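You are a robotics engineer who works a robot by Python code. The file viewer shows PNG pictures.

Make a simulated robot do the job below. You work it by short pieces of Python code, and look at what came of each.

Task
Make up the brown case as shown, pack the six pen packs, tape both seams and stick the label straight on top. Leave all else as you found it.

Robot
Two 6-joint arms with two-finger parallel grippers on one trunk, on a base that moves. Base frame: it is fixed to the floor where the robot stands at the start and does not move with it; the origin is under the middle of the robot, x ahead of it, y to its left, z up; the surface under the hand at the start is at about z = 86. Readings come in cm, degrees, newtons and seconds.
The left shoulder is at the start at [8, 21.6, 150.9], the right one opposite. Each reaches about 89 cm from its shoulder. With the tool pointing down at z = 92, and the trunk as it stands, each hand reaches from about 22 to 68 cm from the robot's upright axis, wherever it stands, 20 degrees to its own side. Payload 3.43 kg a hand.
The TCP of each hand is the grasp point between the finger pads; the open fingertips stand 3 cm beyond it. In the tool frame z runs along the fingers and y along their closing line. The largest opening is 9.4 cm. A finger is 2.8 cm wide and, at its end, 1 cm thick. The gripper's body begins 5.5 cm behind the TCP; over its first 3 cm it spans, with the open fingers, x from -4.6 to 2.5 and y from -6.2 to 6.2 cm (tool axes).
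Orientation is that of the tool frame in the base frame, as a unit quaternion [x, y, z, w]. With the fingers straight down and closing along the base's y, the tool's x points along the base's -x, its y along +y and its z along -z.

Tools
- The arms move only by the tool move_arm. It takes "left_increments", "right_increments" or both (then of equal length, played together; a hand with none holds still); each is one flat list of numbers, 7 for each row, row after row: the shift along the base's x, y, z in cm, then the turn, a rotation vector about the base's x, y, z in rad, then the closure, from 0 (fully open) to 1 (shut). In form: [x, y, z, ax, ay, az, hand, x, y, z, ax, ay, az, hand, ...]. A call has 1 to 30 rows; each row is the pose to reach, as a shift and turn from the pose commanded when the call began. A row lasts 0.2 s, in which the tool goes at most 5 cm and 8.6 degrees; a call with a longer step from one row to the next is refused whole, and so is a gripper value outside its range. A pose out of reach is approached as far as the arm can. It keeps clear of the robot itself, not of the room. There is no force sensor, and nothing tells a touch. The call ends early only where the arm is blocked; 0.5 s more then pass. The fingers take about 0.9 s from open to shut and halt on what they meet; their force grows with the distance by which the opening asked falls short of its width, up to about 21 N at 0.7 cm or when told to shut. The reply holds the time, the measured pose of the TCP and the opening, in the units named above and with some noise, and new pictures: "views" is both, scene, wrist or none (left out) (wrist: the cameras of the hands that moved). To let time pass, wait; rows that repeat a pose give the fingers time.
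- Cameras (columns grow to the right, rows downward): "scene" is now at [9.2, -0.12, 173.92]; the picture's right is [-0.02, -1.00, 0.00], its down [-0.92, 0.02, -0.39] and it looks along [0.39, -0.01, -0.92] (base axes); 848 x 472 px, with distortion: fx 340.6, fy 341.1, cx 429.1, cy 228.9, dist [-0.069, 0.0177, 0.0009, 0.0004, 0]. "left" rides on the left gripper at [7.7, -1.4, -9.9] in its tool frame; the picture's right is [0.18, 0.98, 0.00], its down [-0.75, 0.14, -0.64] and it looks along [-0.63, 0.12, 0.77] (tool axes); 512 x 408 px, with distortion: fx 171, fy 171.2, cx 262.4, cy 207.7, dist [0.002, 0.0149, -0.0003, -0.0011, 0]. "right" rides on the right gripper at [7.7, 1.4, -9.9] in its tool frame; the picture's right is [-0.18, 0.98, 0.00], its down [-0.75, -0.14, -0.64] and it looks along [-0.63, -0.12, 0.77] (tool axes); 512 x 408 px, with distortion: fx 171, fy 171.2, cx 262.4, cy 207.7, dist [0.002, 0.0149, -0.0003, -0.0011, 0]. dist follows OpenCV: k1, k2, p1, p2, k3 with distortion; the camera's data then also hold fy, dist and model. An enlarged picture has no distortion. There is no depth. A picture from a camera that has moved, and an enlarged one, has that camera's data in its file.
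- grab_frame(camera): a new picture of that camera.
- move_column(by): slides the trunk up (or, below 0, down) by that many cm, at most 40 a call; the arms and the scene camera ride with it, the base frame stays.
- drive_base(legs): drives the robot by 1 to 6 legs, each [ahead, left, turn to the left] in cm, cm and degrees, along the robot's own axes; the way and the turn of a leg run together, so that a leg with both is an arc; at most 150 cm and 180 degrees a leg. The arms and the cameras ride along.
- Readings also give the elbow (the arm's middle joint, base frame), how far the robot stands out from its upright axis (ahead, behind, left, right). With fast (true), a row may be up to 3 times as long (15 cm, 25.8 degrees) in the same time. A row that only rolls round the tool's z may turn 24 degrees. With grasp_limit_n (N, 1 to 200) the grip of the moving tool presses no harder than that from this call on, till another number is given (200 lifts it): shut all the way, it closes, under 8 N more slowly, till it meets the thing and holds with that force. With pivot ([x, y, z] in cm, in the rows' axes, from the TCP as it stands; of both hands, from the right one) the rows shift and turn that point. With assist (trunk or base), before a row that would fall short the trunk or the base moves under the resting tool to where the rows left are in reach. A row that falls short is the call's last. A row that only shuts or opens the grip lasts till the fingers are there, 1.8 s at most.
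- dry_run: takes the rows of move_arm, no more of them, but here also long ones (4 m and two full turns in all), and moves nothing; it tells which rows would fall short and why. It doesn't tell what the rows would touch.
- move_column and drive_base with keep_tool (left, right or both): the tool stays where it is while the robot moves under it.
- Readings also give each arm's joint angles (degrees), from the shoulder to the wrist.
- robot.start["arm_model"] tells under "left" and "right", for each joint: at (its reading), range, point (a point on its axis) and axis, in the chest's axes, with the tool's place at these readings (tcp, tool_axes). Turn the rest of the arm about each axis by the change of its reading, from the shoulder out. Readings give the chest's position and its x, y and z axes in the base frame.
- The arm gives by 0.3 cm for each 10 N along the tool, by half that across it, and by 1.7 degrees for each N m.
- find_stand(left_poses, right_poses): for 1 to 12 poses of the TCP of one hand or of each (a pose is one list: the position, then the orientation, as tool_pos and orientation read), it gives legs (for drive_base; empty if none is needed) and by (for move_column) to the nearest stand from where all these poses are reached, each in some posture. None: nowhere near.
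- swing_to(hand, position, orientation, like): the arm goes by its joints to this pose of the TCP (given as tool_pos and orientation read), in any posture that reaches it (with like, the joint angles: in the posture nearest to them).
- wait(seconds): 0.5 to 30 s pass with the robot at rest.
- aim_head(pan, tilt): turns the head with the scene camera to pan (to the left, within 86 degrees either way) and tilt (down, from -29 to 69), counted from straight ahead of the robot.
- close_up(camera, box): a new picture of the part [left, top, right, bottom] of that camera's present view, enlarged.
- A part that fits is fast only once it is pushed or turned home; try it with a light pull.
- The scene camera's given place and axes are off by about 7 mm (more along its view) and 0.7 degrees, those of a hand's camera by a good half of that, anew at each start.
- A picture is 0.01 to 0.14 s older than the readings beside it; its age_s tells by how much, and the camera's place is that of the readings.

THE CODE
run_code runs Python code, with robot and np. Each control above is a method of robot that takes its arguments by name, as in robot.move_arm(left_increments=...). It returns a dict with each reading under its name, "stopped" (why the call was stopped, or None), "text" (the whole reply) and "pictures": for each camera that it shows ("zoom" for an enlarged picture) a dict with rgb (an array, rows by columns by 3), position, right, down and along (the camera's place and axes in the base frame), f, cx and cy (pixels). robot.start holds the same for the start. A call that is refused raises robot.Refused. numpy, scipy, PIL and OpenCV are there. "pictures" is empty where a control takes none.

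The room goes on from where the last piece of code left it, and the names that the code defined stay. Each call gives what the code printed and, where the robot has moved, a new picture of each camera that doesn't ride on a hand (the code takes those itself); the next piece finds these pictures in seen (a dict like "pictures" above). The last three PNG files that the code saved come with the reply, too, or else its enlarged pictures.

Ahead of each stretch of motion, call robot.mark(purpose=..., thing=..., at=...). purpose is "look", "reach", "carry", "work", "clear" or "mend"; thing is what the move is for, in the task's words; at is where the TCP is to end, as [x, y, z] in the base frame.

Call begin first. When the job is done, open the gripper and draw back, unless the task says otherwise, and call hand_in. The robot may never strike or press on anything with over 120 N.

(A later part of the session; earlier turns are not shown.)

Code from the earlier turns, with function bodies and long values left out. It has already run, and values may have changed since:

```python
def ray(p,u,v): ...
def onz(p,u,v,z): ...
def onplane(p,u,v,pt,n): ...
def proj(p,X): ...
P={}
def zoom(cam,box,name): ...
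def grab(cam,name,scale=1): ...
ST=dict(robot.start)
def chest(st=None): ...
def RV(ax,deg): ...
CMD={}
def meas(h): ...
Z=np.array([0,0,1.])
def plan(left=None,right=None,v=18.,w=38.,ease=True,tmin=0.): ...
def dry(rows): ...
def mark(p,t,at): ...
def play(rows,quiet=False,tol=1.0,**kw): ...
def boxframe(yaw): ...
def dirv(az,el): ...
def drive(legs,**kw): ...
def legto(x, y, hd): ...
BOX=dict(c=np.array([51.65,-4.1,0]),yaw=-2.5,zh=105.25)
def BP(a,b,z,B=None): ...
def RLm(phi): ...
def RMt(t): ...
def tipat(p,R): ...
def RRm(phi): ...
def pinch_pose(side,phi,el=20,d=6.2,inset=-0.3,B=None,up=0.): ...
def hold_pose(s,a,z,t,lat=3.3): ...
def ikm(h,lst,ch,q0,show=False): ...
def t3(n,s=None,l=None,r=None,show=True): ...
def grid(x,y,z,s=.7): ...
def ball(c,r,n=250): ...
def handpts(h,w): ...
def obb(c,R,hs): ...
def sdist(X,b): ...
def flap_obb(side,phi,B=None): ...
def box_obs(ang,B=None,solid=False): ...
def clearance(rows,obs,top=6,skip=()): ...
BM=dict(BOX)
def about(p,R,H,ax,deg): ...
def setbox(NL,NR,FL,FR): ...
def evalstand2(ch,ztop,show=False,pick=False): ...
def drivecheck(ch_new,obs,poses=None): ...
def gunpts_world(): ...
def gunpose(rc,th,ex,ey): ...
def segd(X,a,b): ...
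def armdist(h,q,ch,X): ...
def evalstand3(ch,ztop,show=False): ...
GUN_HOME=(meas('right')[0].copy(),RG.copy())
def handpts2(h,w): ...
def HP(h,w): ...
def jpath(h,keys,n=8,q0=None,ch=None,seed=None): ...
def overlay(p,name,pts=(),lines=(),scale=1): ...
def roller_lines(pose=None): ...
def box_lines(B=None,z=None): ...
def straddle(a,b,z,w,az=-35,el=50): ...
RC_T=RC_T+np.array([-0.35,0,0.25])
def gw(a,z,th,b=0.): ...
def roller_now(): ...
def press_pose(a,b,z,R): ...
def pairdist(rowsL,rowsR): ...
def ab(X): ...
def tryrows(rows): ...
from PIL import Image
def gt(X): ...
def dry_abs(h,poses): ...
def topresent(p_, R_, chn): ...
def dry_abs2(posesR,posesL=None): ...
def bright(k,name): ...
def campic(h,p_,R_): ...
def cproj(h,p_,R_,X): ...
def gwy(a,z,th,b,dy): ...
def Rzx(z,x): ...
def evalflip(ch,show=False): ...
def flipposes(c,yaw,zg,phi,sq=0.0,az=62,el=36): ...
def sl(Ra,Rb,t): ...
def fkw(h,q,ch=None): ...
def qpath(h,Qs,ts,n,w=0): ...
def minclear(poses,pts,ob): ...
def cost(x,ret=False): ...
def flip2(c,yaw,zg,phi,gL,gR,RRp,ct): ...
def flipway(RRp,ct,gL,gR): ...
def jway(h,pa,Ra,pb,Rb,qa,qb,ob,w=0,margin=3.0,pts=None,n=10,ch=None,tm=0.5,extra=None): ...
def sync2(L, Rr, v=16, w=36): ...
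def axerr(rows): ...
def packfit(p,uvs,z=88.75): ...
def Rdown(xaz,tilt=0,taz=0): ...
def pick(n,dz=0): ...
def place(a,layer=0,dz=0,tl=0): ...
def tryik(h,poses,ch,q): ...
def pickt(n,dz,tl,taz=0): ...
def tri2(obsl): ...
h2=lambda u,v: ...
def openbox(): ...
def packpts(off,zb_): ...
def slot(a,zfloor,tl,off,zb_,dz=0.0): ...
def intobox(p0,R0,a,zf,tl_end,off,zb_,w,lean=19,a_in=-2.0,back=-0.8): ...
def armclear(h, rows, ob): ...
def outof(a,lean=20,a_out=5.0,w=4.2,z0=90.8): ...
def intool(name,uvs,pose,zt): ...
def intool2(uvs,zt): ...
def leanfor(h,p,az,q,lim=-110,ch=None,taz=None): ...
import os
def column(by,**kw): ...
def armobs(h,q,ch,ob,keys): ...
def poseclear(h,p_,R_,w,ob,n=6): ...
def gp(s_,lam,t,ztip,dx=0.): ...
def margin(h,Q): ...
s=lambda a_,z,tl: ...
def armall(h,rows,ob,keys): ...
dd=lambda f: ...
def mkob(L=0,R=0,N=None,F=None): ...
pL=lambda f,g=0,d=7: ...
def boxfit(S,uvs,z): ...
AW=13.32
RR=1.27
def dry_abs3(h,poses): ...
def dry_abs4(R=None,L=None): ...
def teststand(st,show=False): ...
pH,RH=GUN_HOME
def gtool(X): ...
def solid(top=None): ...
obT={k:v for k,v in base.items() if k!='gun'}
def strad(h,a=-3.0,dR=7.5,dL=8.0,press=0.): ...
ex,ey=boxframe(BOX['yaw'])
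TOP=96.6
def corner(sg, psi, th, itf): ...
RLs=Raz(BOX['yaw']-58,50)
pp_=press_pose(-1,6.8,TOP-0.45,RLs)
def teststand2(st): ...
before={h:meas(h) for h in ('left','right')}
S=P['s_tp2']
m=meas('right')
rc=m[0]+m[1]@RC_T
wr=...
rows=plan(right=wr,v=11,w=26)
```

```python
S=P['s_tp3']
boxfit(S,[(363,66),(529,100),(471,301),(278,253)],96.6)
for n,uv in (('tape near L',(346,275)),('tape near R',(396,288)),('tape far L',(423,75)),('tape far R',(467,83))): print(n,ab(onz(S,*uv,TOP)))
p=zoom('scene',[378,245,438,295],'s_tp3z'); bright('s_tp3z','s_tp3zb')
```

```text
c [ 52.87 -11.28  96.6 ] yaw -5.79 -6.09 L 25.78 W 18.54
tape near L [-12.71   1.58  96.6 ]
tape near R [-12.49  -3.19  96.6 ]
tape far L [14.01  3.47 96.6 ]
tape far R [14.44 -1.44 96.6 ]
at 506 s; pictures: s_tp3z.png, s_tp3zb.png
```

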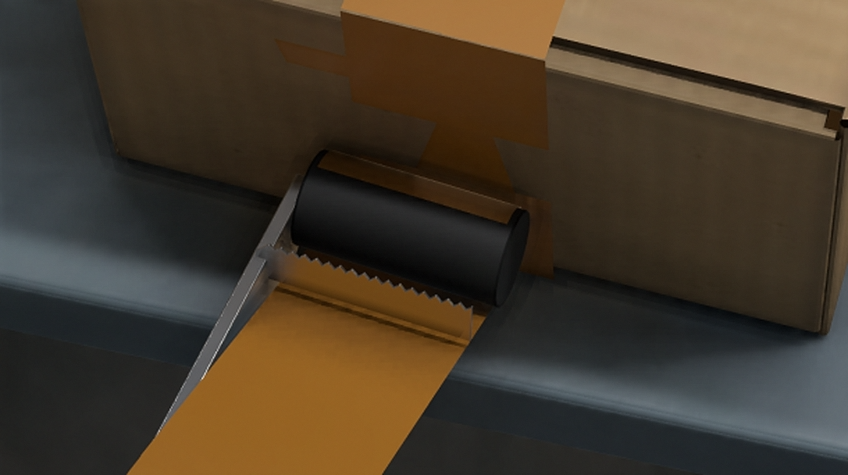

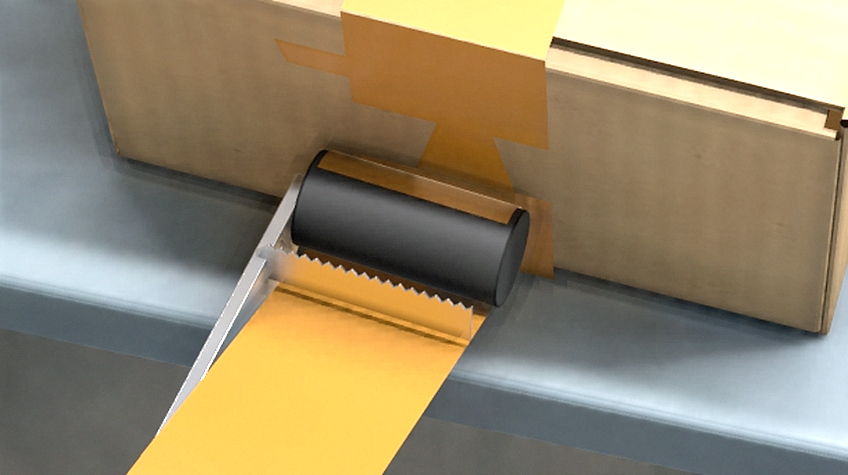

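```python
BOX.update(c=np.array([52.87+0.3,-11.28,0]),yaw=-5.95); BM.update(c=BOX['c'].copy(),yaw=-5.95); ex,ey=boxframe(BOX['yaw']); obT['box']=solid()
p=P['s_tp3z']; pl=BP(-13.32-0.3,0,90)
for n,uv in (('top L',(341,12)),('top R',(546,60)),('leg L',(352,101)),('leg R',(549,150)),('piece',(275,39)),('piece',(290,63)),('piece',(346,57)),('piece',(349,76)),('neck',(434,122)),('neck',(497,140)),('neck',(420,163)),('neck',(513,191)),('bottom leg R top',(552,199)),('bottom leg R',(553,276))):
    print(n,ab(onplane(p,*uv,pl,ex)))
print('roller',roller_now(), np.degrees(np.arctan2(meas('right')[1][1,2],meas('right')[1][0,2]))-90)
p=zoom('scene',[392,243,424,273],'s_tp3zz'); bright('s_tp3zz','s_tp3zzb'); grab('right','r_tp3',2)
```

```text
top L [-13.62   2.41  96.23]
top R [-13.62  -2.46  96.35]
leg L [-13.62   2.44  92.25]
leg R [-13.62  -2.45  92.28]
piece [-13.62   4.18  94.26]
piece [-13.62   3.9   93.32]
piece [-13.62   2.44  94.25]
piece [-13.62   2.43  93.4 ]
neck [-13.62   0.39  92.23]
neck [-13.62  -1.16  92.13]
neck [-13.62   0.86  90.04]
neck [-13.62  -1.49  89.82]
bottom leg R top [-13.62  -2.47  89.91]
bottom leg R [-13.62  -2.42  85.9 ]
roller [-14.88   0.72  89.61] -8.734177822543046
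at 506 s; pictures: s_tp3zz.png, s_tp3zzb.png, r_tp3.png
```

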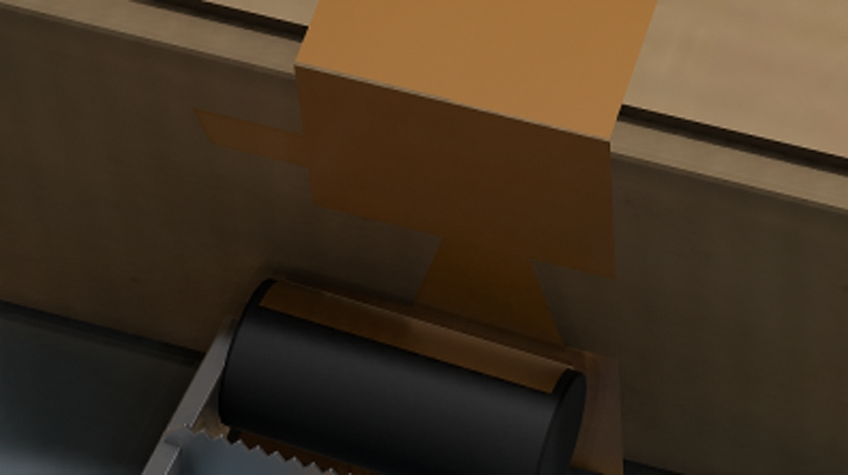

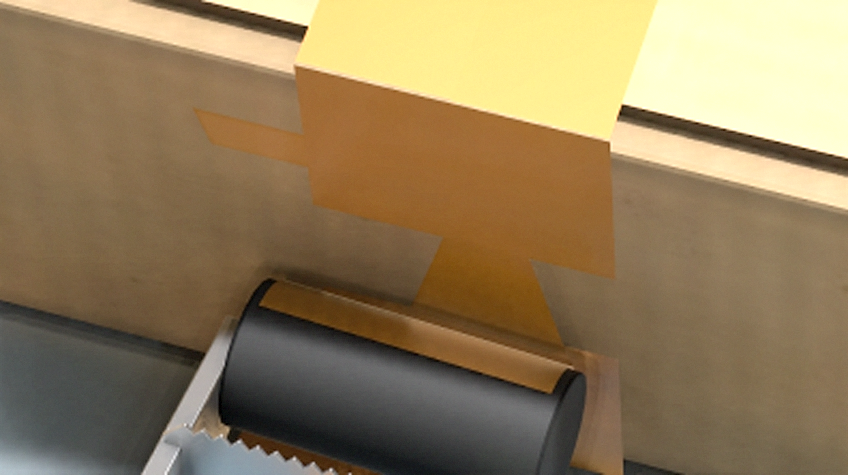

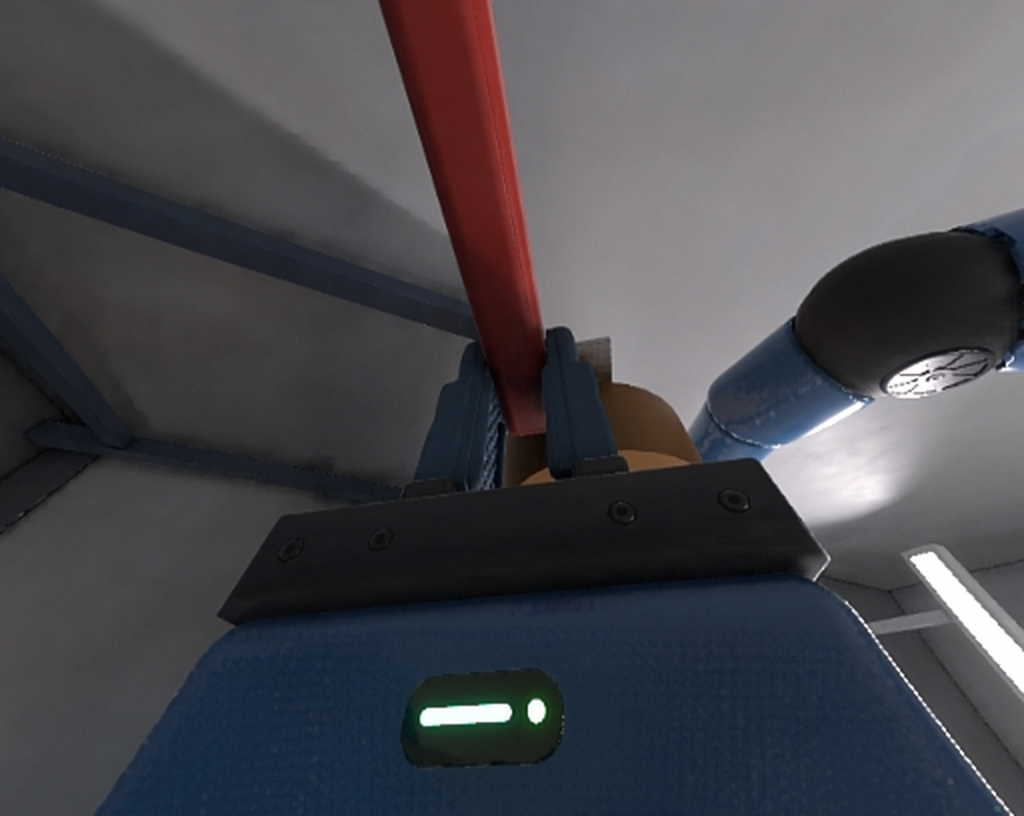

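```python
p=P['s_tp3z']
a_,b_=onz(p,327,151,90.6),onz(p,521,208,90.6); d=a_-b_; print('roller yaw',np.degrees(np.arctan2(-d[0],d[1])).round(2),np.linalg.norm(d).round(2))
a_,b_=onz(p,118,153,86.6),onz(p,826,332,86.6); d=a_-b_; print('wall foot yaw',np.degrees(np.arctan2(-d[0],d[1])).round(2),ab(a_),ab(b_))
a_,b_=onz(p,240,0,96.1),onz(p,838,140,96.1); d=a_-b_; print('wall top yaw',np.degrees(np.arctan2(-d[0],d[1])).round(2),ab(a_),ab(b_))
m=meas('right'); rc=m[0]+m[1]@RC_T; print('pred',proj(p,np.array([rc-m[1][:,2]*2.62,rc+m[1][:,2]*2.62])).round(0))
print('right end face',ab(onz(p,514,258,rc[2])),ab(rc-m[1][:,2]*2.62))
L=P['l_tp3']
for n,uv,z in (('FL',(741,393),96.5),('FL bottom',(743,238),86.6),('L bottom',(540,0),86.6),('L top',(0,0),96.5)): print(n,ab(onz(L,*h2(*uv),z)))
```

```text
roller yaw -8.21 4.95
wall foot yaw -5.66 [-13.68   9.12  86.6 ] [-13.58  -9.43  86.6 ]
wall top yaw -5.1 [-13.88   4.77  96.1 ] [-13.67  -9.23  96.1 ]
pred [[513. 248.]
 [309. 186.]]
right end face [-15.25  -2.01  89.61] [-15.01  -1.9   89.61]
FL [11.26  9.73 96.5 ]
FL bottom [11.67  9.66 86.6 ]
L bottom [-4.52  9.7  86.6 ]
L top [-12.87   9.66  96.5 ]
at 506 s; pictures: none, as the robot has not moved
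```

```python
BOX.update(c=BOX['c']-ex*0.12,yaw=-6.0); BM.update(c=BOX['c'].copy(),yaw=-6.0); ex,ey=boxframe(BOX['yaw']); obT['box']=solid()
l0=CMD['left']; pp_=press_pose(0.5,1.5,TOP-0.6,RLs)
WA=-AW-RR
g=lambda itf,dz,th:gwy(WA+itf,TOP-dz,th,0.05,-0.5)
wl=[(l0[0]+[0,0,1.8],RLs,0),(pp_+[0,0,1.9],RLs,0),(pp_,RLs,0,0.4)]
wr=[g(-0.6,6.2,-30),g(-0.6,3.6,-29),g(-0.3,3.2,-29),g(0.4,3.3,-29)+(0.5,),g(0.45,7.0,-30)+(1.1,)]
rows=plan(left=wl,right=wr,v=10,w=26); t=dry(rows)['text']; clearance(rows,obT,4); assert 'every row' in t
mark('mend','tape leg on the near wall',wr[-1][0]); play(rows); print(roller_now())
p=zoom('scene',[378,243,438,293],'s_tp4z'); bright('s_tp4z','s_tp4zb'); zoom('scene',[345,130,520,330],'s_tp4')
```

```text
every row is in reach
  clear ('left', 'finger', 'box') (-0.7, 15)
  clear ('right', 'roller', 'box') (-0.1, 15)
  clear ('right', 'roller', 'table') (2.2, 15)
  clear ('right', 'roll', 'table') (4.0, 15)
left [53.62 -8.75 99.67] err [0.25 0.28 0.65] rot [-0.1 -1.1  0.1] w 0.02 q [-14.5, 36.0, 0.0, 75.8, 37.7, -94.0, -62.2]
right [ 21.15 -10.08  83.12] err [-0.12 -0.27  0.21] rot [-0.4 -0.8  0.6] w 2.19 q [-22.0, -23.7, 0.0, 90.0, 112.2, -48.8, -62.7]
t 509.4 chest [-7.83, -22.81, 134.08] stopped None
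[-14.35  -0.    90.05]
at 509 s; pictures: scene, s_tp4z.png, s_tp4zb.png, s_tp4.png
```

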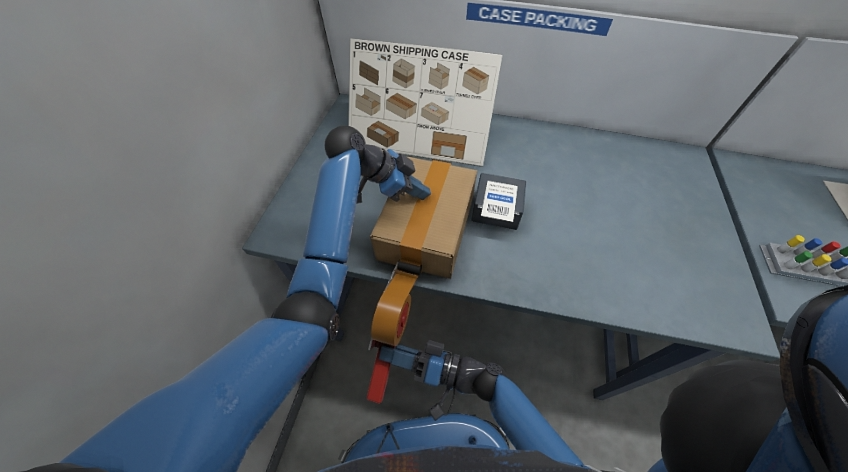

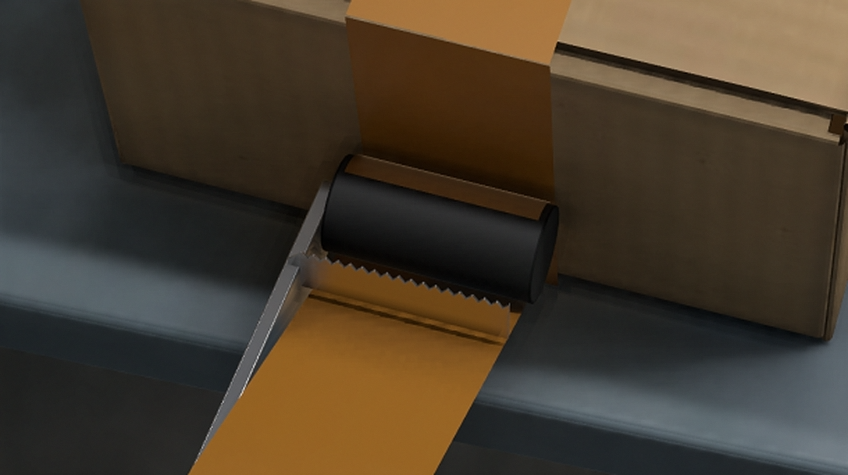

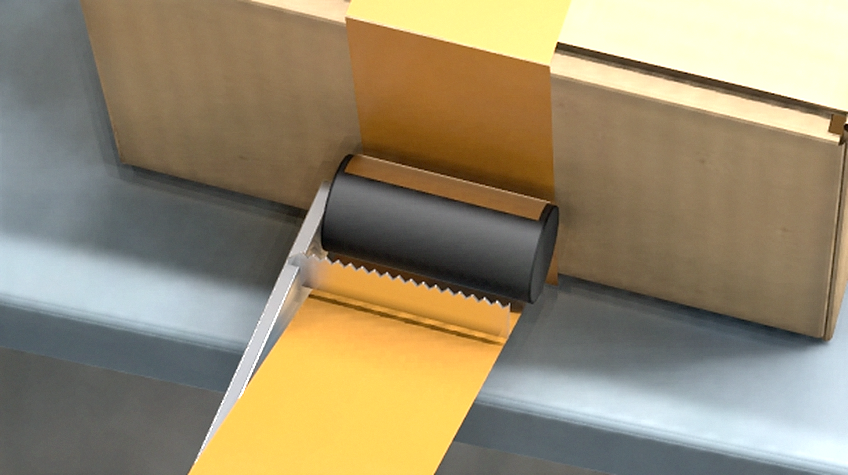

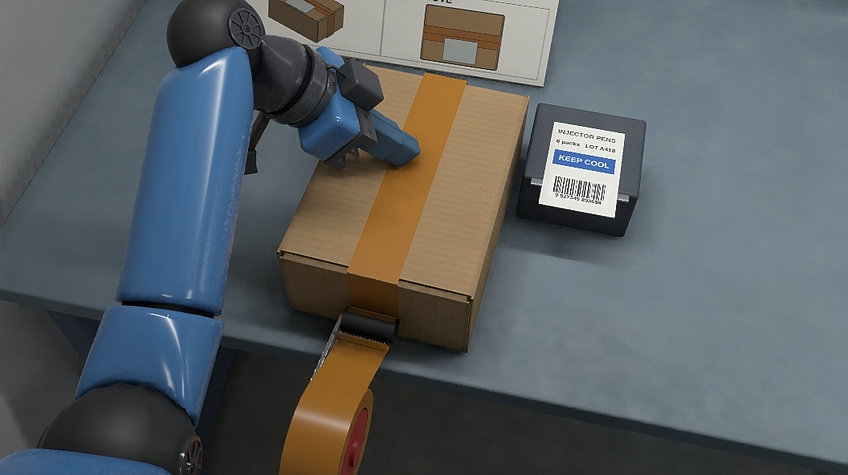

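```python
BOX.update(c=BOX['c']+ex*0.2); BM.update(c=BOX['c'].copy()); obT['box']=solid()
g=lambda itf,dz,th:gwy(WA+itf,TOP-dz,th,0.05,-0.3)
wr=[g(-0.5,6.0,-28),g(-0.6,3.0,-14),g(-0.4,0.75,-1),g(0.4,0.7,0)+(0.5,),g(-0.7,0.9,2)+(0.4,),g(-0.7,3.6,26),g(-0.7,6.2,50),g(0.0,6.2,61),g(0.0,6.2,66)+(0.5,)]
rows=plan(right=wr,v=12,w=30); t=dry(rows)['text']; print(len(rows['right'])); clearance(rows,obT,5); pairdist([(CMD['left'][0],CMD['left'][1],1.0)],rows['right'])
print(tryik('right',[r_[:2] for r_ in rows['right']],chest(),ST['right_joint angles']).round(0)[::3])
```

```text
every row is in reach
26
  clear ('right', 'roller', 'box') (0.1, 9)
  clear ('right', 'roll', 'box') (0.6, 24)
  clear ('right', 'roller', 'table') (2.3, 0)
  clear ('right', 'roll', 'table') (4.2, 0)
  clear ('right', 'body', 'box') (8.9, 25)
  between hands (1.6, 25, 'roll')
[[-23. -24.   0.  90. 114. -47. -62.   0.]
 [-27. -30.   0. 106. 106. -41. -40.   0.]
 [-27. -32.   0. 120.  93. -39.  -8.   0.]
 [-25. -32.   0. 124.  88. -41.   3.   0.]
 [-26. -33.   0. 126.  85. -40.  12.   0.]
 [-20. -30.   0. 131.  79. -47.  39.   0.]
 [-12. -24.   0. 131.  77. -56.  62.   0.]
 [ -5. -15.   0. 129.  77. -64.  86.   0.]
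 [ -2. -11.   0. 128.  78. -66.  94.   0.]]
at 509 s; pictures: scene
```

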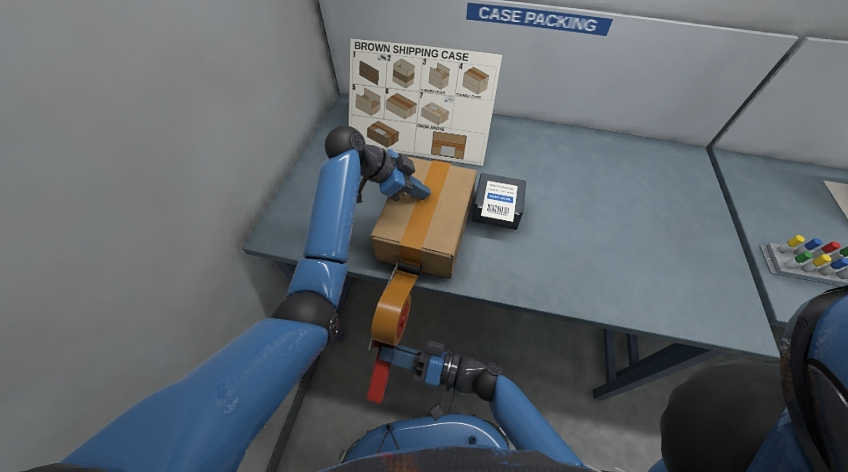

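```python
mark('work','tape (cut it off)',wr[-1][0])
rows=plan(right=[g(-0.5,6.0,-28),g(-0.6,3.0,-18),g(-0.4,0.8,-7),g(0.35,0.75,-6)+(0.4,)],v=12,w=30); play(rows,quiet=True); print(roller_now())
zoom('scene',[378,233,438,283],'s_tp5z')
rows=plan(right=[g(-0.7,0.9,-3)+(0.3,),g(-0.7,3.6,24),g(-0.7,6.2,50),g(0.0,6.2,61),g(0.0,6.2,66)+(0.5,)],v=12,w=30); play(rows); print(roller_now())
zoom('scene',[345,130,520,330],'s_tp6'); grab('left','l_tp6',2)
```

```text
[-14.36   0.07  95.98]
left [53.54 -8.85 99.6 ] err [0.17 0.18 0.58] rot [-0.  -1.2  0.3] w 0.02 q [-14.5, 36.0, 0.0, 75.8, 37.7, -94.0, -62.2]
right [ 33.44 -11.47 108.91] err [-0.29 -0.22  0.31] rot [0.8 0.3 0.6] w 2.19 q [-2.0, -11.2, 0.0, 128.1, 78.4, -66.8, 95.5]
t 515.3 chest [-7.96, -22.96, 133.83] stopped None
[-14.99   0.08  90.71]
at 515 s; pictures: scene, s_tp5z.png, s_tp6.png, l_tp6.png
```

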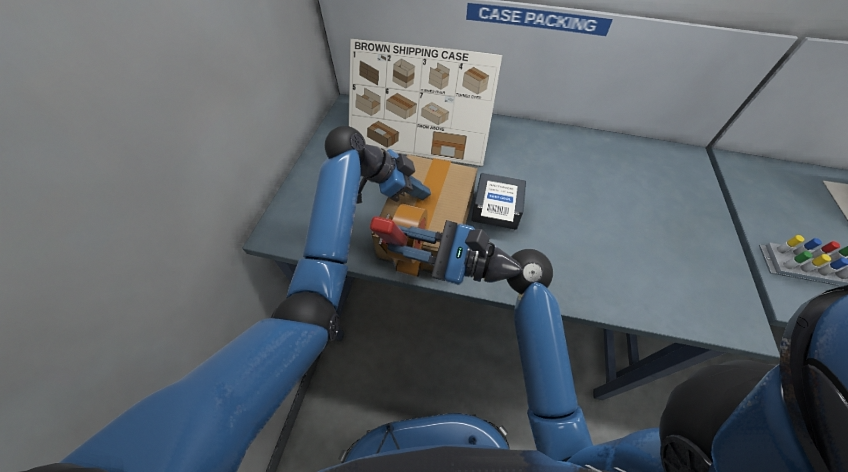

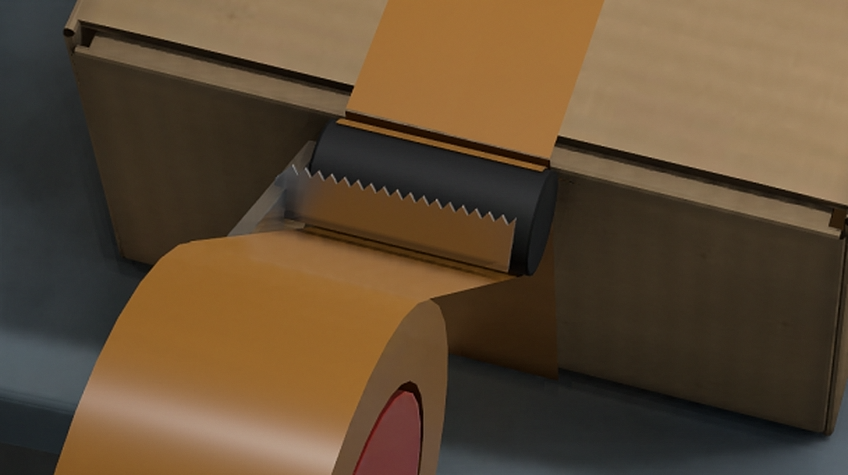

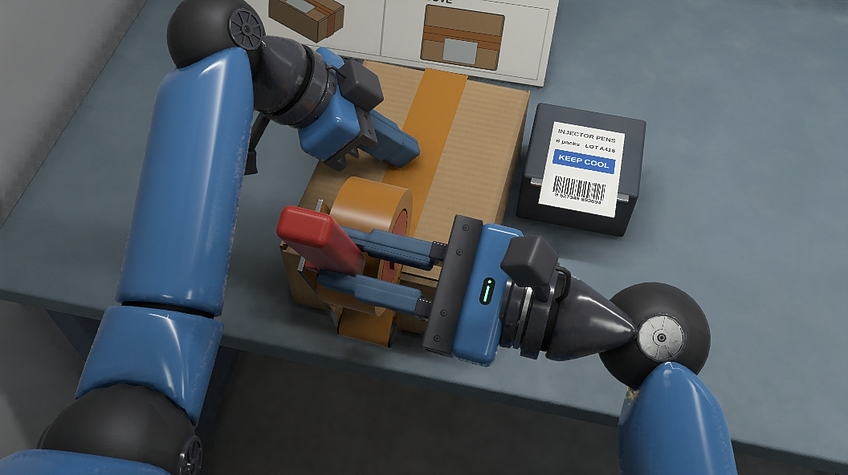

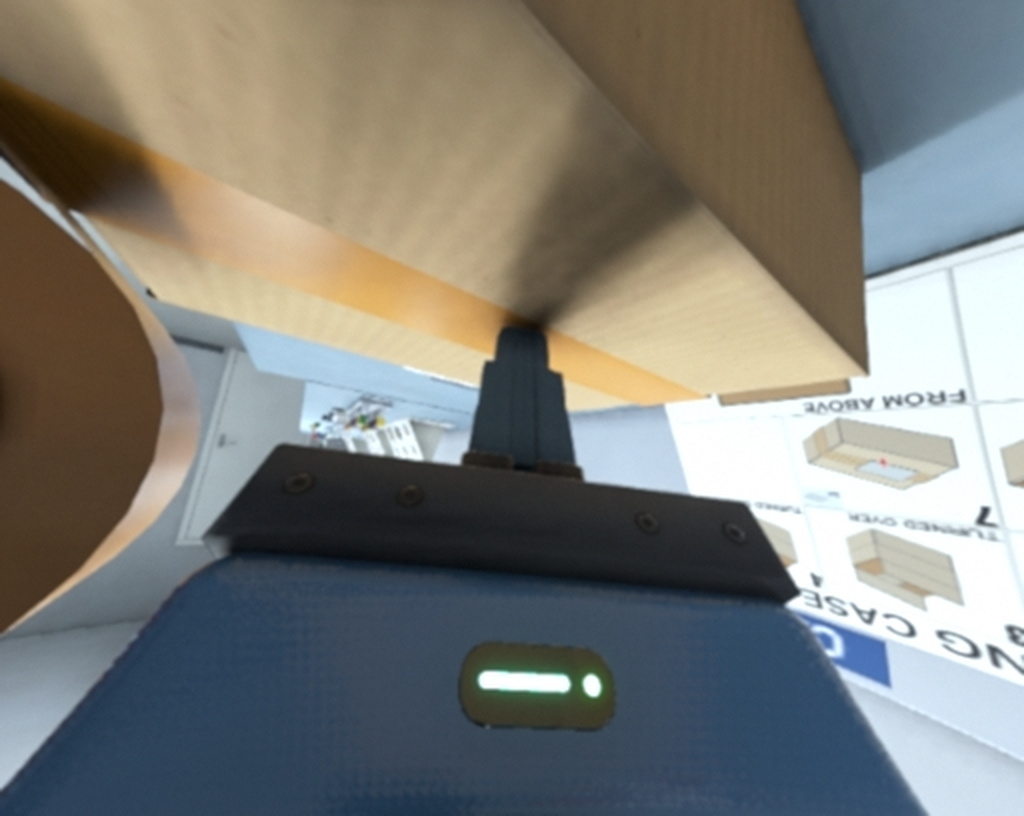

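```python
wr=[g(-1.0,6.0,60),g(-5.0,4.0,46)]
rows=plan(right=wr,v=12,w=30); t=dry(rows)['text']; assert 'every row' in t
mark('clear','tape gun',wr[-1][0]); play(rows); print(roller_now())
p=zoom('scene',[365,235,450,320],'s_tp7z'); bright('s_tp7z','s_tp7zb'); grab('left','l_tp7',2)
```

```text
every row is in reach
left [53.56 -8.85 99.59] err [0.19 0.18 0.57] rot [-0.4 -0.9 -0.2] w 0.02 q [-14.5, 36.0, 0.0, 75.8, 37.8, -94.3, -62.1]
right [ 22.88 -10.17 108.25] err [ 0.02 -0.09  0.19] rot [ 0.1 -0.1  0.3] w 2.19 q [-17.9, -26.9, 0.0, 138.5, 71.9, -51.6, 73.8]
t 517.9 chest [-7.77, -22.88, 133.94] stopped None
[-19.54   0.04  92.82]
at 518 s; pictures: scene, s_tp7z.png, s_tp7zb.png, l_tp7.png
```

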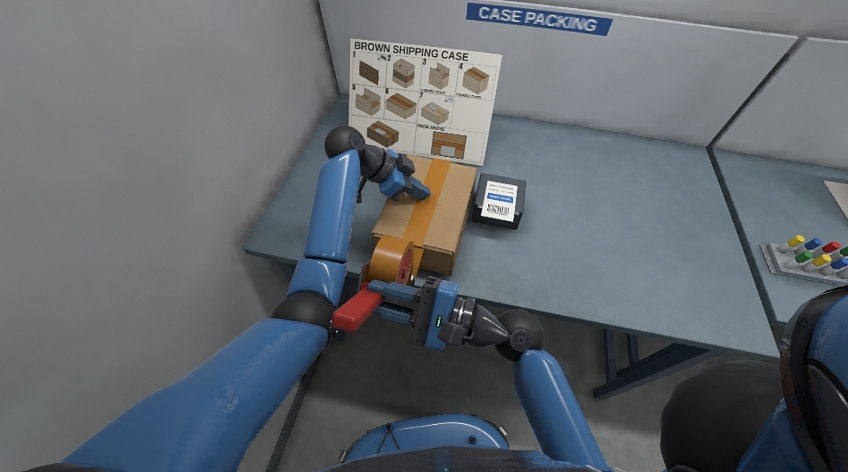

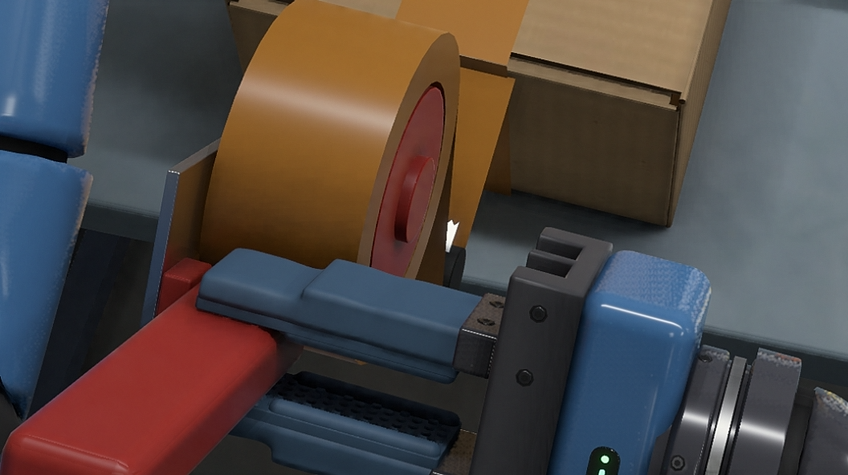

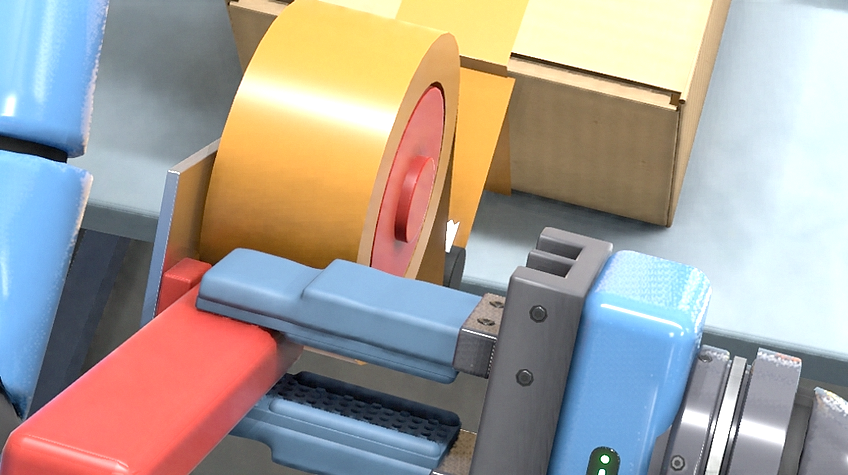

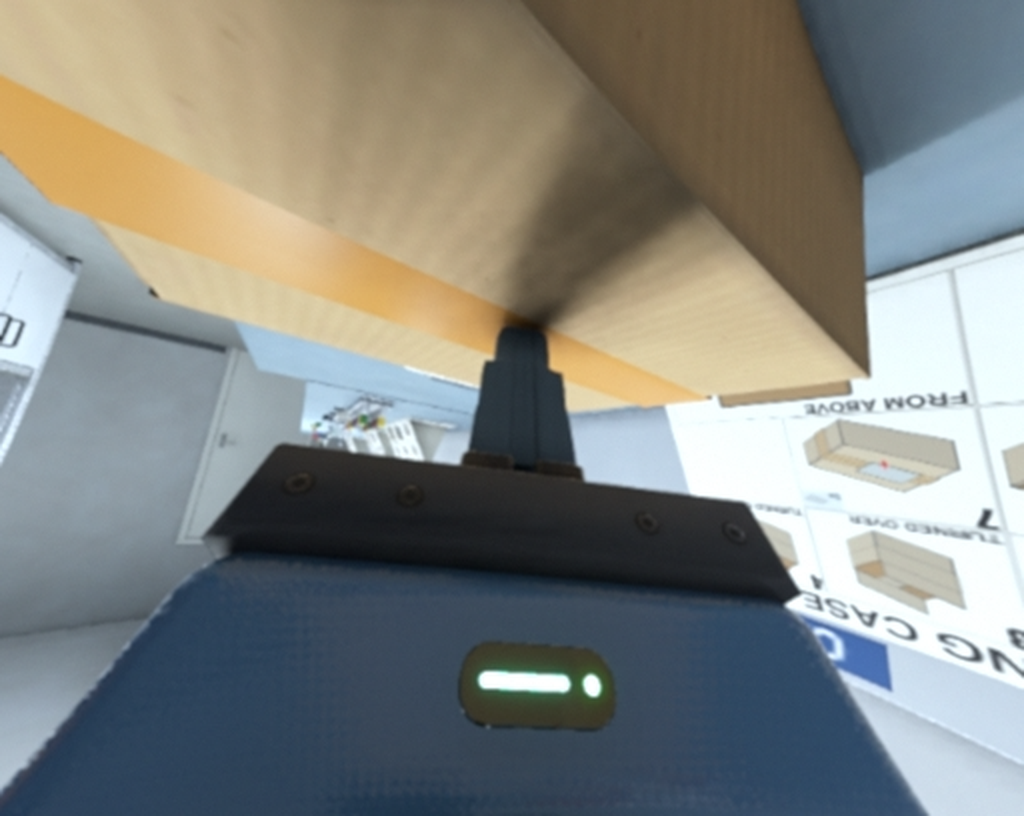

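```python
B0=dict(BOX)
def blade(name,uv,rol,th,Bc,b=-2.4):
    X=onplane(P[name],*uv,Bc+ey*b,ey); d=X-Bc; a,z=d@ex+0.25-rol[0],X[2]-rol[2]
    t=np.radians(th); al=-a*np.cos(t)+z*np.sin(t); up=a*np.sin(t)+z*np.cos(t)
    print(name,'along %.2f up %.2f r %.2f beta %.1f'%(al,up,np.hypot(al,up),np.degrees(np.arctan2(up,al))))
X,e=0,0
# rays in the gun's own frame from two poses
def gunray(name,uv,rol,th,Bc):
    o,d=ray(P[name],*uv); p_,R_=gunpose(Bc+ex*(rol[0]-0.25)+ey*(rol[1]-0.1)+Z*rol[2],th,ex,ey); return R_.T@(o-p_)-RC_T,R_.T@d/np.linalg.norm(d)
rs=[gunray('s_tp4z',(510,303),(-14.35,0,90.05),-29.3,BOX['c']-ex*0.2),gunray('s_tp5z',(516,217),(-14.36,0.07,95.98),-6,BOX['c']),gunray('s_tp7z',(459,222),(-19.54,0.04,92.82),46,BOX['c'])]
A_=sum(np.eye(3)-np.outer(d,d) for o,d in rs); b_=sum((np.eye(3)-np.outer(d,d))@o for o,d in rs); X=np.linalg.solve(A_,b_)
print('blade tip from roller (along handle, up, side)',X.round(2),[np.linalg.norm(np.cross(X-o,d)).round(2) for o,d in rs],'r',np.hypot(*X[:2]).round(2),'beta',np.degrees(np.arctan2(X[1],X[0])).round(1))
p=P['s_tp7z']
for n,uv in (('root R',(516,79)),('edge R',(508,67)),('band at roller',(466,246))): print(n,ab(onplane(p,*uv,BP(0,-2.5,0),ey)))
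print('NR',ab(onz(p,684,96,96.5)),ab(onz(p,668,226,86.6)))
for k in ('z_cut','z_cutl','z_nw','z_nl'): print(k,P[k]['rgb'].shape)
Image.fromarray(P['z_cut']['rgb']).save('oldcut.png')
```

```text
blade tip from roller (along handle, up, side) [ 1.15  2.31 -2.44] [np.float64(0.05), np.float64(0.05), np.float64(0.0)] r 2.58 beta 63.6
root R [-11.55  -2.5   93.87]
edge R [-12.53  -2.5   96.29]
band at roller [-18.4   -2.5   92.26]
NR [-12.04  -9.36  96.5 ] [-12.49  -9.39  86.6 ]
z_cut (475, 848, 3)
z_cutl (410, 512, 3)
z_nw (475, 848, 3)
z_nl (410, 512, 3)
at 518 s; pictures: oldcut.png
```

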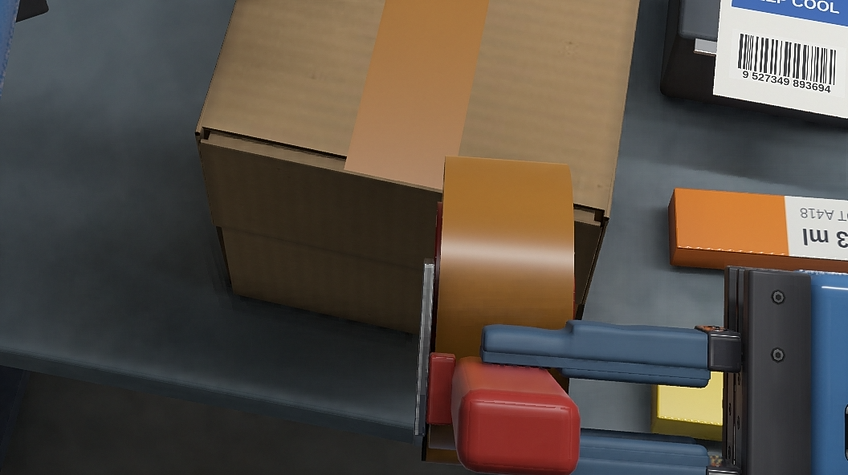

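```python
def gunpt(name,uv,rol,th,Bc,side):
    o,d=gunray(name,uv,rol,th,Bc); return (o+d*(side-o[2])/d[2])[:2].round(2)
A4=('s_tp4z',(-14.35,0,90.05),-29.3,BOX['c']-ex*0.2); A5=('s_tp5z',(-14.36,0.07,95.98),-6,BOX['c']); A7=('s_tp7z',(-19.54,0.04,92.82),46,BOX['c'])
for side in (2.75,3.0):
    print('side',side)
    for A,uvs in ((A4,[(325,181),(289,258),(245,352),(197,458)]),(A5,[(308,142),(285,166),(228,235)]),(A7,[(218,140),(168,172),(143,320)])):
        print(A[0],[gunpt(A[0],uv,A[1],A[2],A[3],side).tolist() for uv in uvs])
p=zoom('scene',[385,240,435,290],'s_tp7zz')
Image.fromarray(P['s_roller']['rgb']).save('old_roller.png')
Image.fromarray(P['r_gun0']['rgb'][80:200,250:350]).resize((700,840),Image.LANCZOS).save('old_gun.png')
```

```text
side 2.75
s_tp4z [[-0.48, 1.54], [1.38, 3.17], [3.54, 5.06], [5.84, 6.94]]
s_tp5z [[0.11, 1.15], [1.28, 2.26], [4.07, 4.58]]
s_tp7z [[15.05, 7.48], [18.93, 7.45], [18.86, 2.97]]
side 3.0
s_tp4z [[-0.44, 0.45], [1.45, 2.11], [3.63, 4.03], [5.97, 5.93]]
s_tp5z [[-0.29, 0.21], [0.89, 1.34], [3.73, 3.69]]
s_tp7z [[14.28, 7.24], [18.22, 7.2], [18.15, 2.66]]
at 518 s; pictures: s_tp7zz.png, old_roller.png, old_gun.png
```

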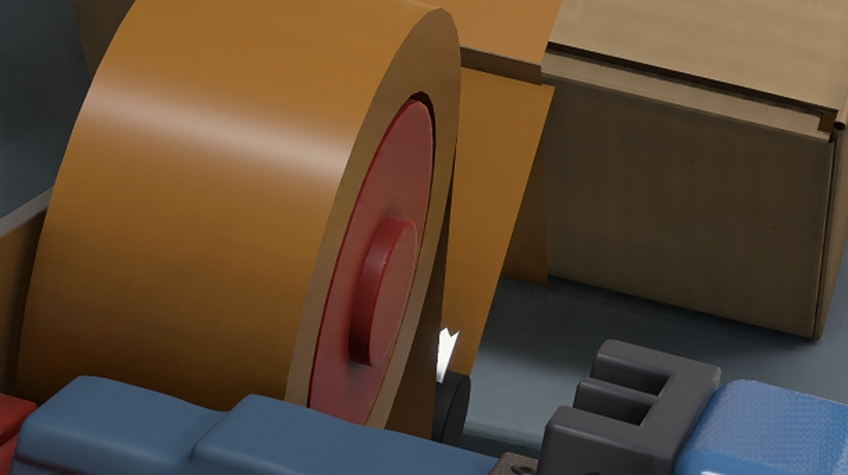

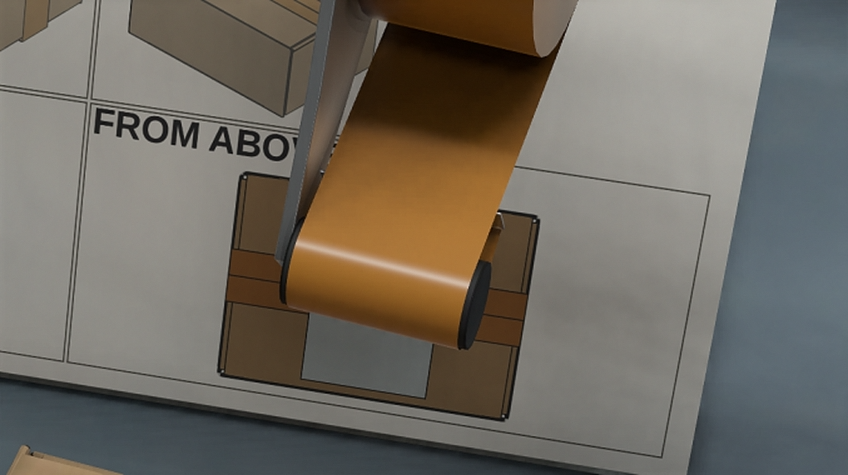

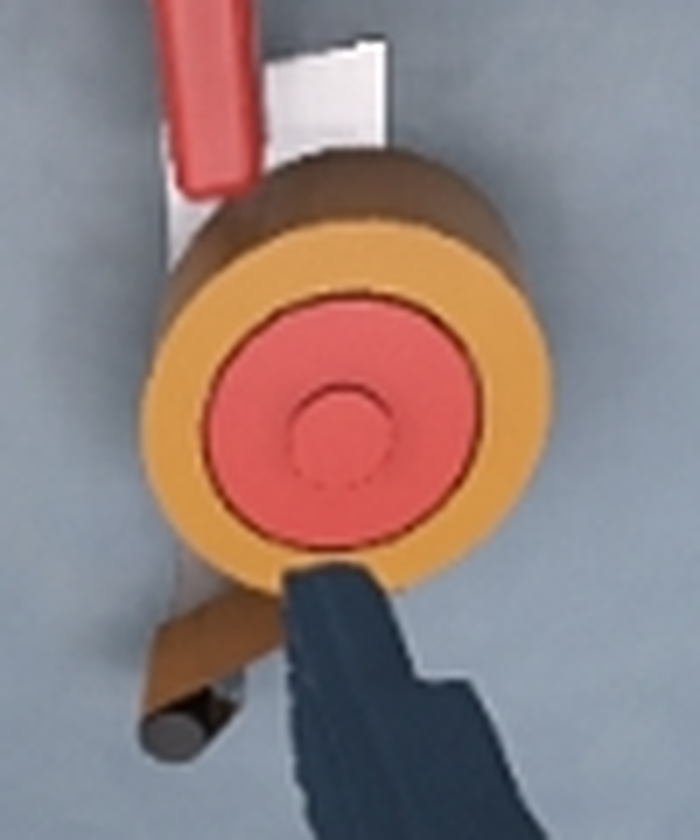

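```python
S=zoom('scene',[345,130,520,330],'s_tp7')
S6=P['s_tp6']
for n,uv in (('FR',(529,92)),('tape far L',(425,69)),('tape far R',(468,77))): print(n,ab(onz(S6,*uv,TOP)))
p=P['s_tp7z']
print('NL',ab(onz(p,229,3,96.1)),'NR',ab(onz(p,679,108,96.1)),'tape edge',ab(onz(p,508,67,96.6)))
p=P['s_tp5z']
print('then NL',ab(onz(p,74,50,96.1)),'NR',ab(onz(p,840,237,96.1)),'tape edge',ab(onz(p,551,158,96.6)))
```

```text
FR [13.66 -9.09 96.6 ]
tape far L [13.96  2.63 96.6 ]
tape far R [14.06 -2.22 96.6 ]
NL [-12.63   9.03  96.1 ] NR [-12.38  -9.27  96.1 ] tape edge [-12.72  -2.56  96.6 ]
then NL [-13.41   9.02  96.1 ] NR [-13.34  -9.17  96.1 ] tape edge [-13.44  -2.5   96.6 ]
at 518 s; pictures: s_tp7.png
```

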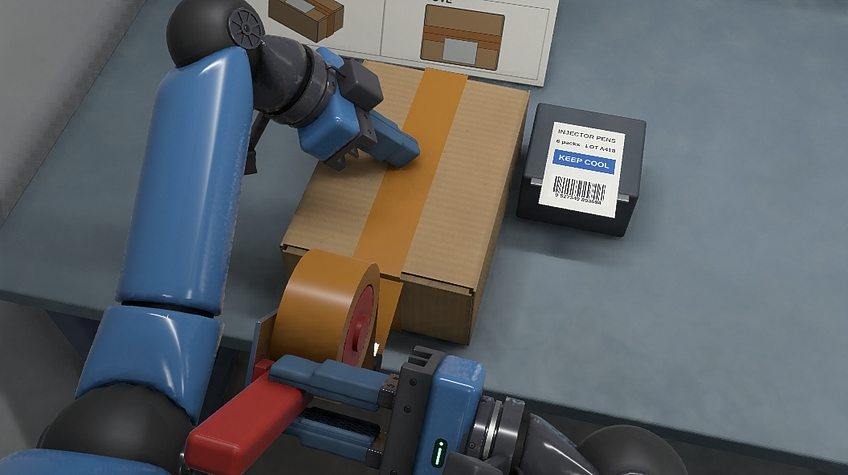

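```python
BOX.update(c=BOX['c']+ex*1.03,yaw=-5.4); BM.update(c=BOX['c'].copy(),yaw=-5.4); ex,ey=boxframe(BOX['yaw']); obT['box']=solid()
def cutpose(th,dz,itf):
    off=max(1.27,-2.58*np.sin(np.radians(63.6+th+90)),0.7/np.cos(np.radians(th-50))+(dz-0.4)*np.tan(np.radians(th-50)))
    return gwy(-AW-off+itf,TOP-dz,th,0.0,-0.3)
wr=[cutpose(56,4.1,-1.0),cutpose(58,4.1,0.35)+(0.5,),cutpose(63,4.1,0.45)+(0.5,),cutpose(58.5,5.6,0.45)+(0.7,)]
rows=plan(right=wr,v=10,w=26); t=dry(rows)['text']; clearance(rows,obT,3); pairdist([(CMD['left'][0],CMD['left'][1],1.0)],rows['right']); assert 'every row' in t
mark('mend','tape (cut it off)',wr[-1][0]); play(rows); print(roller_now())
zoom('scene',[345,130,520,330],'s_tp8')
rows=plan(right=[cutpose(50,4.5,-3.5)],v=10,w=26); mark('clear','tape gun',rows['right'][-1][0]); play(rows); print(roller_now())
p=zoom('scene',[365,225,450,310],'s_tp9z')
```

```text
every row is in reach
  clear ('right', 'roller', 'box') (0.0, 7)
  clear ('right', 'roll', 'box') (1.4, 14)
  clear ('right', 'roller', 'table') (4.0, 14)
  between hands (1.4, 9, 'roll')
left [53.54 -8.86 99.59] err [0.17 0.17 0.57] rot [-0.2 -1.1  0.1] w 0.02 q [-14.6, 36.0, 0.0, 75.7, 37.7, -94.1, -62.2]
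right [ 32.26 -11.48 108.88] err [-0.41 -0.07  0.46] rot [ 0.7 -0.1  0.4] w 2.23 q [-2.7, -12.6, 0.0, 129.0, 78.3, -66.5, 87.1]
t 521.2 chest [-7.93, -22.99, 133.95] stopped None
[-14.74   0.14  91.49]
left [53.56 -8.86 99.59] err [0.19 0.17 0.57] rot [-0.3 -0.9 -0. ] w 0.02 q [-14.5, 36.0, 0.0, 75.8, 37.8, -94.3, -62.1]
right [ 26.43 -10.92 108.41] err [-0.03 -0.11  0.14] rot [0.4 0.1 0.3] w 2.18 q [-10.3, -21.8, 0.0, 135.5, 75.5, -59.4, 77.6]
t 522.8 chest [-7.88, -22.95, 133.94] stopped None
[-18.15   0.04  92.23]
at 523 s; pictures: scene, s_tp8.png, s_tp9z.png
```

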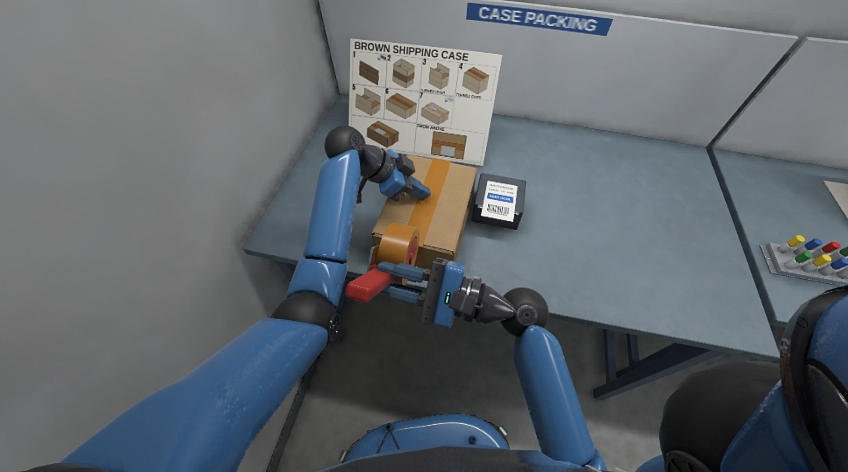

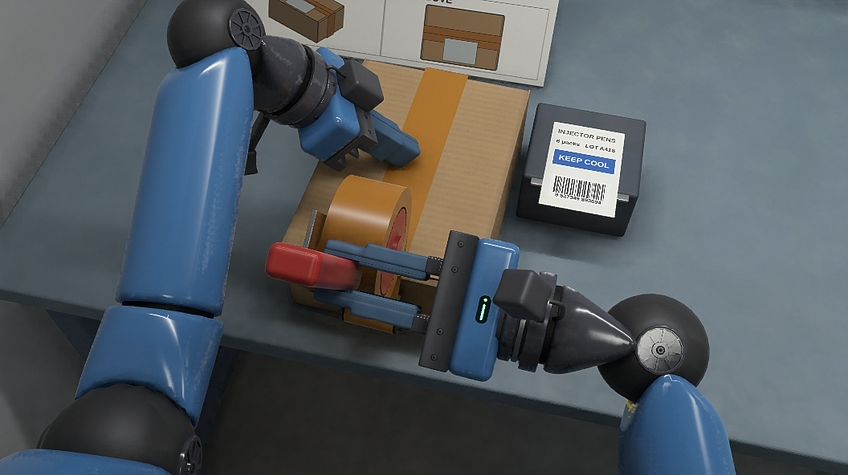

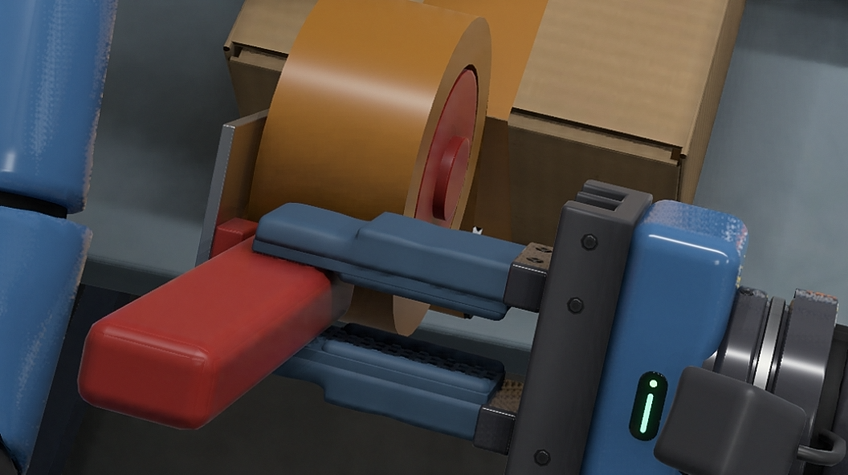

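```python
p=grab('right','r_gun3',1); os.remove('r_gun3.png')
Image.fromarray(np.hstack([P['r_gun2']['rgb'][0:260,170:370],p['rgb'][0:260,170:370]])).resize((1000,650),Image.LANCZOS).save('cmp.png')
pHm=GUN_HOME[0]+RH[:,0]*0.1
p0,R0=CMD['right']
w1=gw(-19.5,TOP+1.5,50,-3)
pup=pHm+[0,0.2,5.5]; Rup=RV(dirv(-35-90,0),4)@RH
ws=jway('right',w1[0],w1[1],pup,Rup,ST['right_joint angles'],[49,52,0,55,0,-95,-38],obT,w=2.2,margin=4.5,n=12)
wr=[w1]+[(p_,R_,0) for p_,R_ in ws]+[(pHm+[0,0,1.5],RH,0),(pHm+[0,0,0.05],RH,0,0.5)]
rows=plan(right=wr,v=21,w=38); print(len(rows['right']),dry(rows)['text'][:300])
clearance({'right':rows['right'][:-6]},obT,5); pairdist([(CMD['left'][0],CMD['left'][1],1.0)],rows['right']); armall('right',rows,obT,['table','printer','label'])
Qs=tryik('right',[r_[:2] for r_ in rows['right']],chest(),ST['right_joint angles'])
print(np.c_[np.array([r_[0] for r_ in rows['right']]),np.array([r_[0]+r_[1]@RC_T for r_ in rows['right']]),Qs[:,[0,1,3,4,5,6]]].round(0)[::2])
```

```text
jway [ -5. -22.   0. 147.  73. -67.  88.] [  50.   48.    0.   56.   -0. -101.  -39.] (np.float64(4.8), 156, array([  48.,   32.,    0.,  105.,   46., -111.,    2.]))
every row is in reach
29 every row is in reach
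  clear ('right', 'roller', 'box') (1.3, 3)
  clear ('right', 'roll', 'box') (5.4, 0)
  clear ('right', 'roller', 'table') (5.5, 0)
  clear ('right', 'roller', 'label') (8.0, 6)
  clear ('right', 'roller', 'printer') (8.7, 7)
  between hands (6.2, 5, 'roll')
  arm right {'table': 12.9, 'printer': 27.4, 'label': 25.7} [ 50.  52.   0.  39.  -0. -91. -39.]
[[  26.  -11.  109.   36.  -10.   93.  -10.  -22.  137.   74.  -60.   79.]
 [  26.  -14.  114.   36.  -13.   98.   -3.  -21.  147.   73.  -69.   87.]
 [  31.  -16.  113.   45.  -17.  100.    5.  -14.  143.   71.  -76.   77.]
 [  37.  -19.  112.   52.  -23.  103.   12.   -7.  139.   69.  -83.   66.]
 [  42.  -23.  112.   59.  -29.  106.   20.    1.  134.   66.  -89.   55.]
 [  47.  -30.  112.   65.  -37.  110.   28.    8.  129.   63.  -96.   44.]
 [  51.  -37.  112.   69.  -44.  113.   35.   15.  124.   60. -102.   32.]
 [  54.  -44.  112.   71.  -51.  116.   41.   22.  117.   55. -107.   21.]
 [  57.  -52.  112.   74.  -58.  118.   46.   29.  109.   49. -110.    7.]
 [  60.  -59.  110.   78.  -63.  116.   48.   37.   96.   38. -111.   -9.]
 [  62.  -66.  106.   80.  -68.  111.   49.   44.   80.   24. -109.  -25.]
 [  61.  -71.  101.   80.  -72.  103.   50.   47.   65.    9. -105.  -35.]
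 [  59.  -74.   94.   78.  -75.   92.   50.   50.   49.   -0.  -97.  -39.]
 [  59.  -74.   92.   78.  -75.   90.   50.   52.   40.   -0.  -92.  -39.]
 [  59.  -74.   91.   78.  -75.   89.   50.   52.   39.   -0.  -91.  -39.]]
at 523 s; pictures: scene, cmp.png
```

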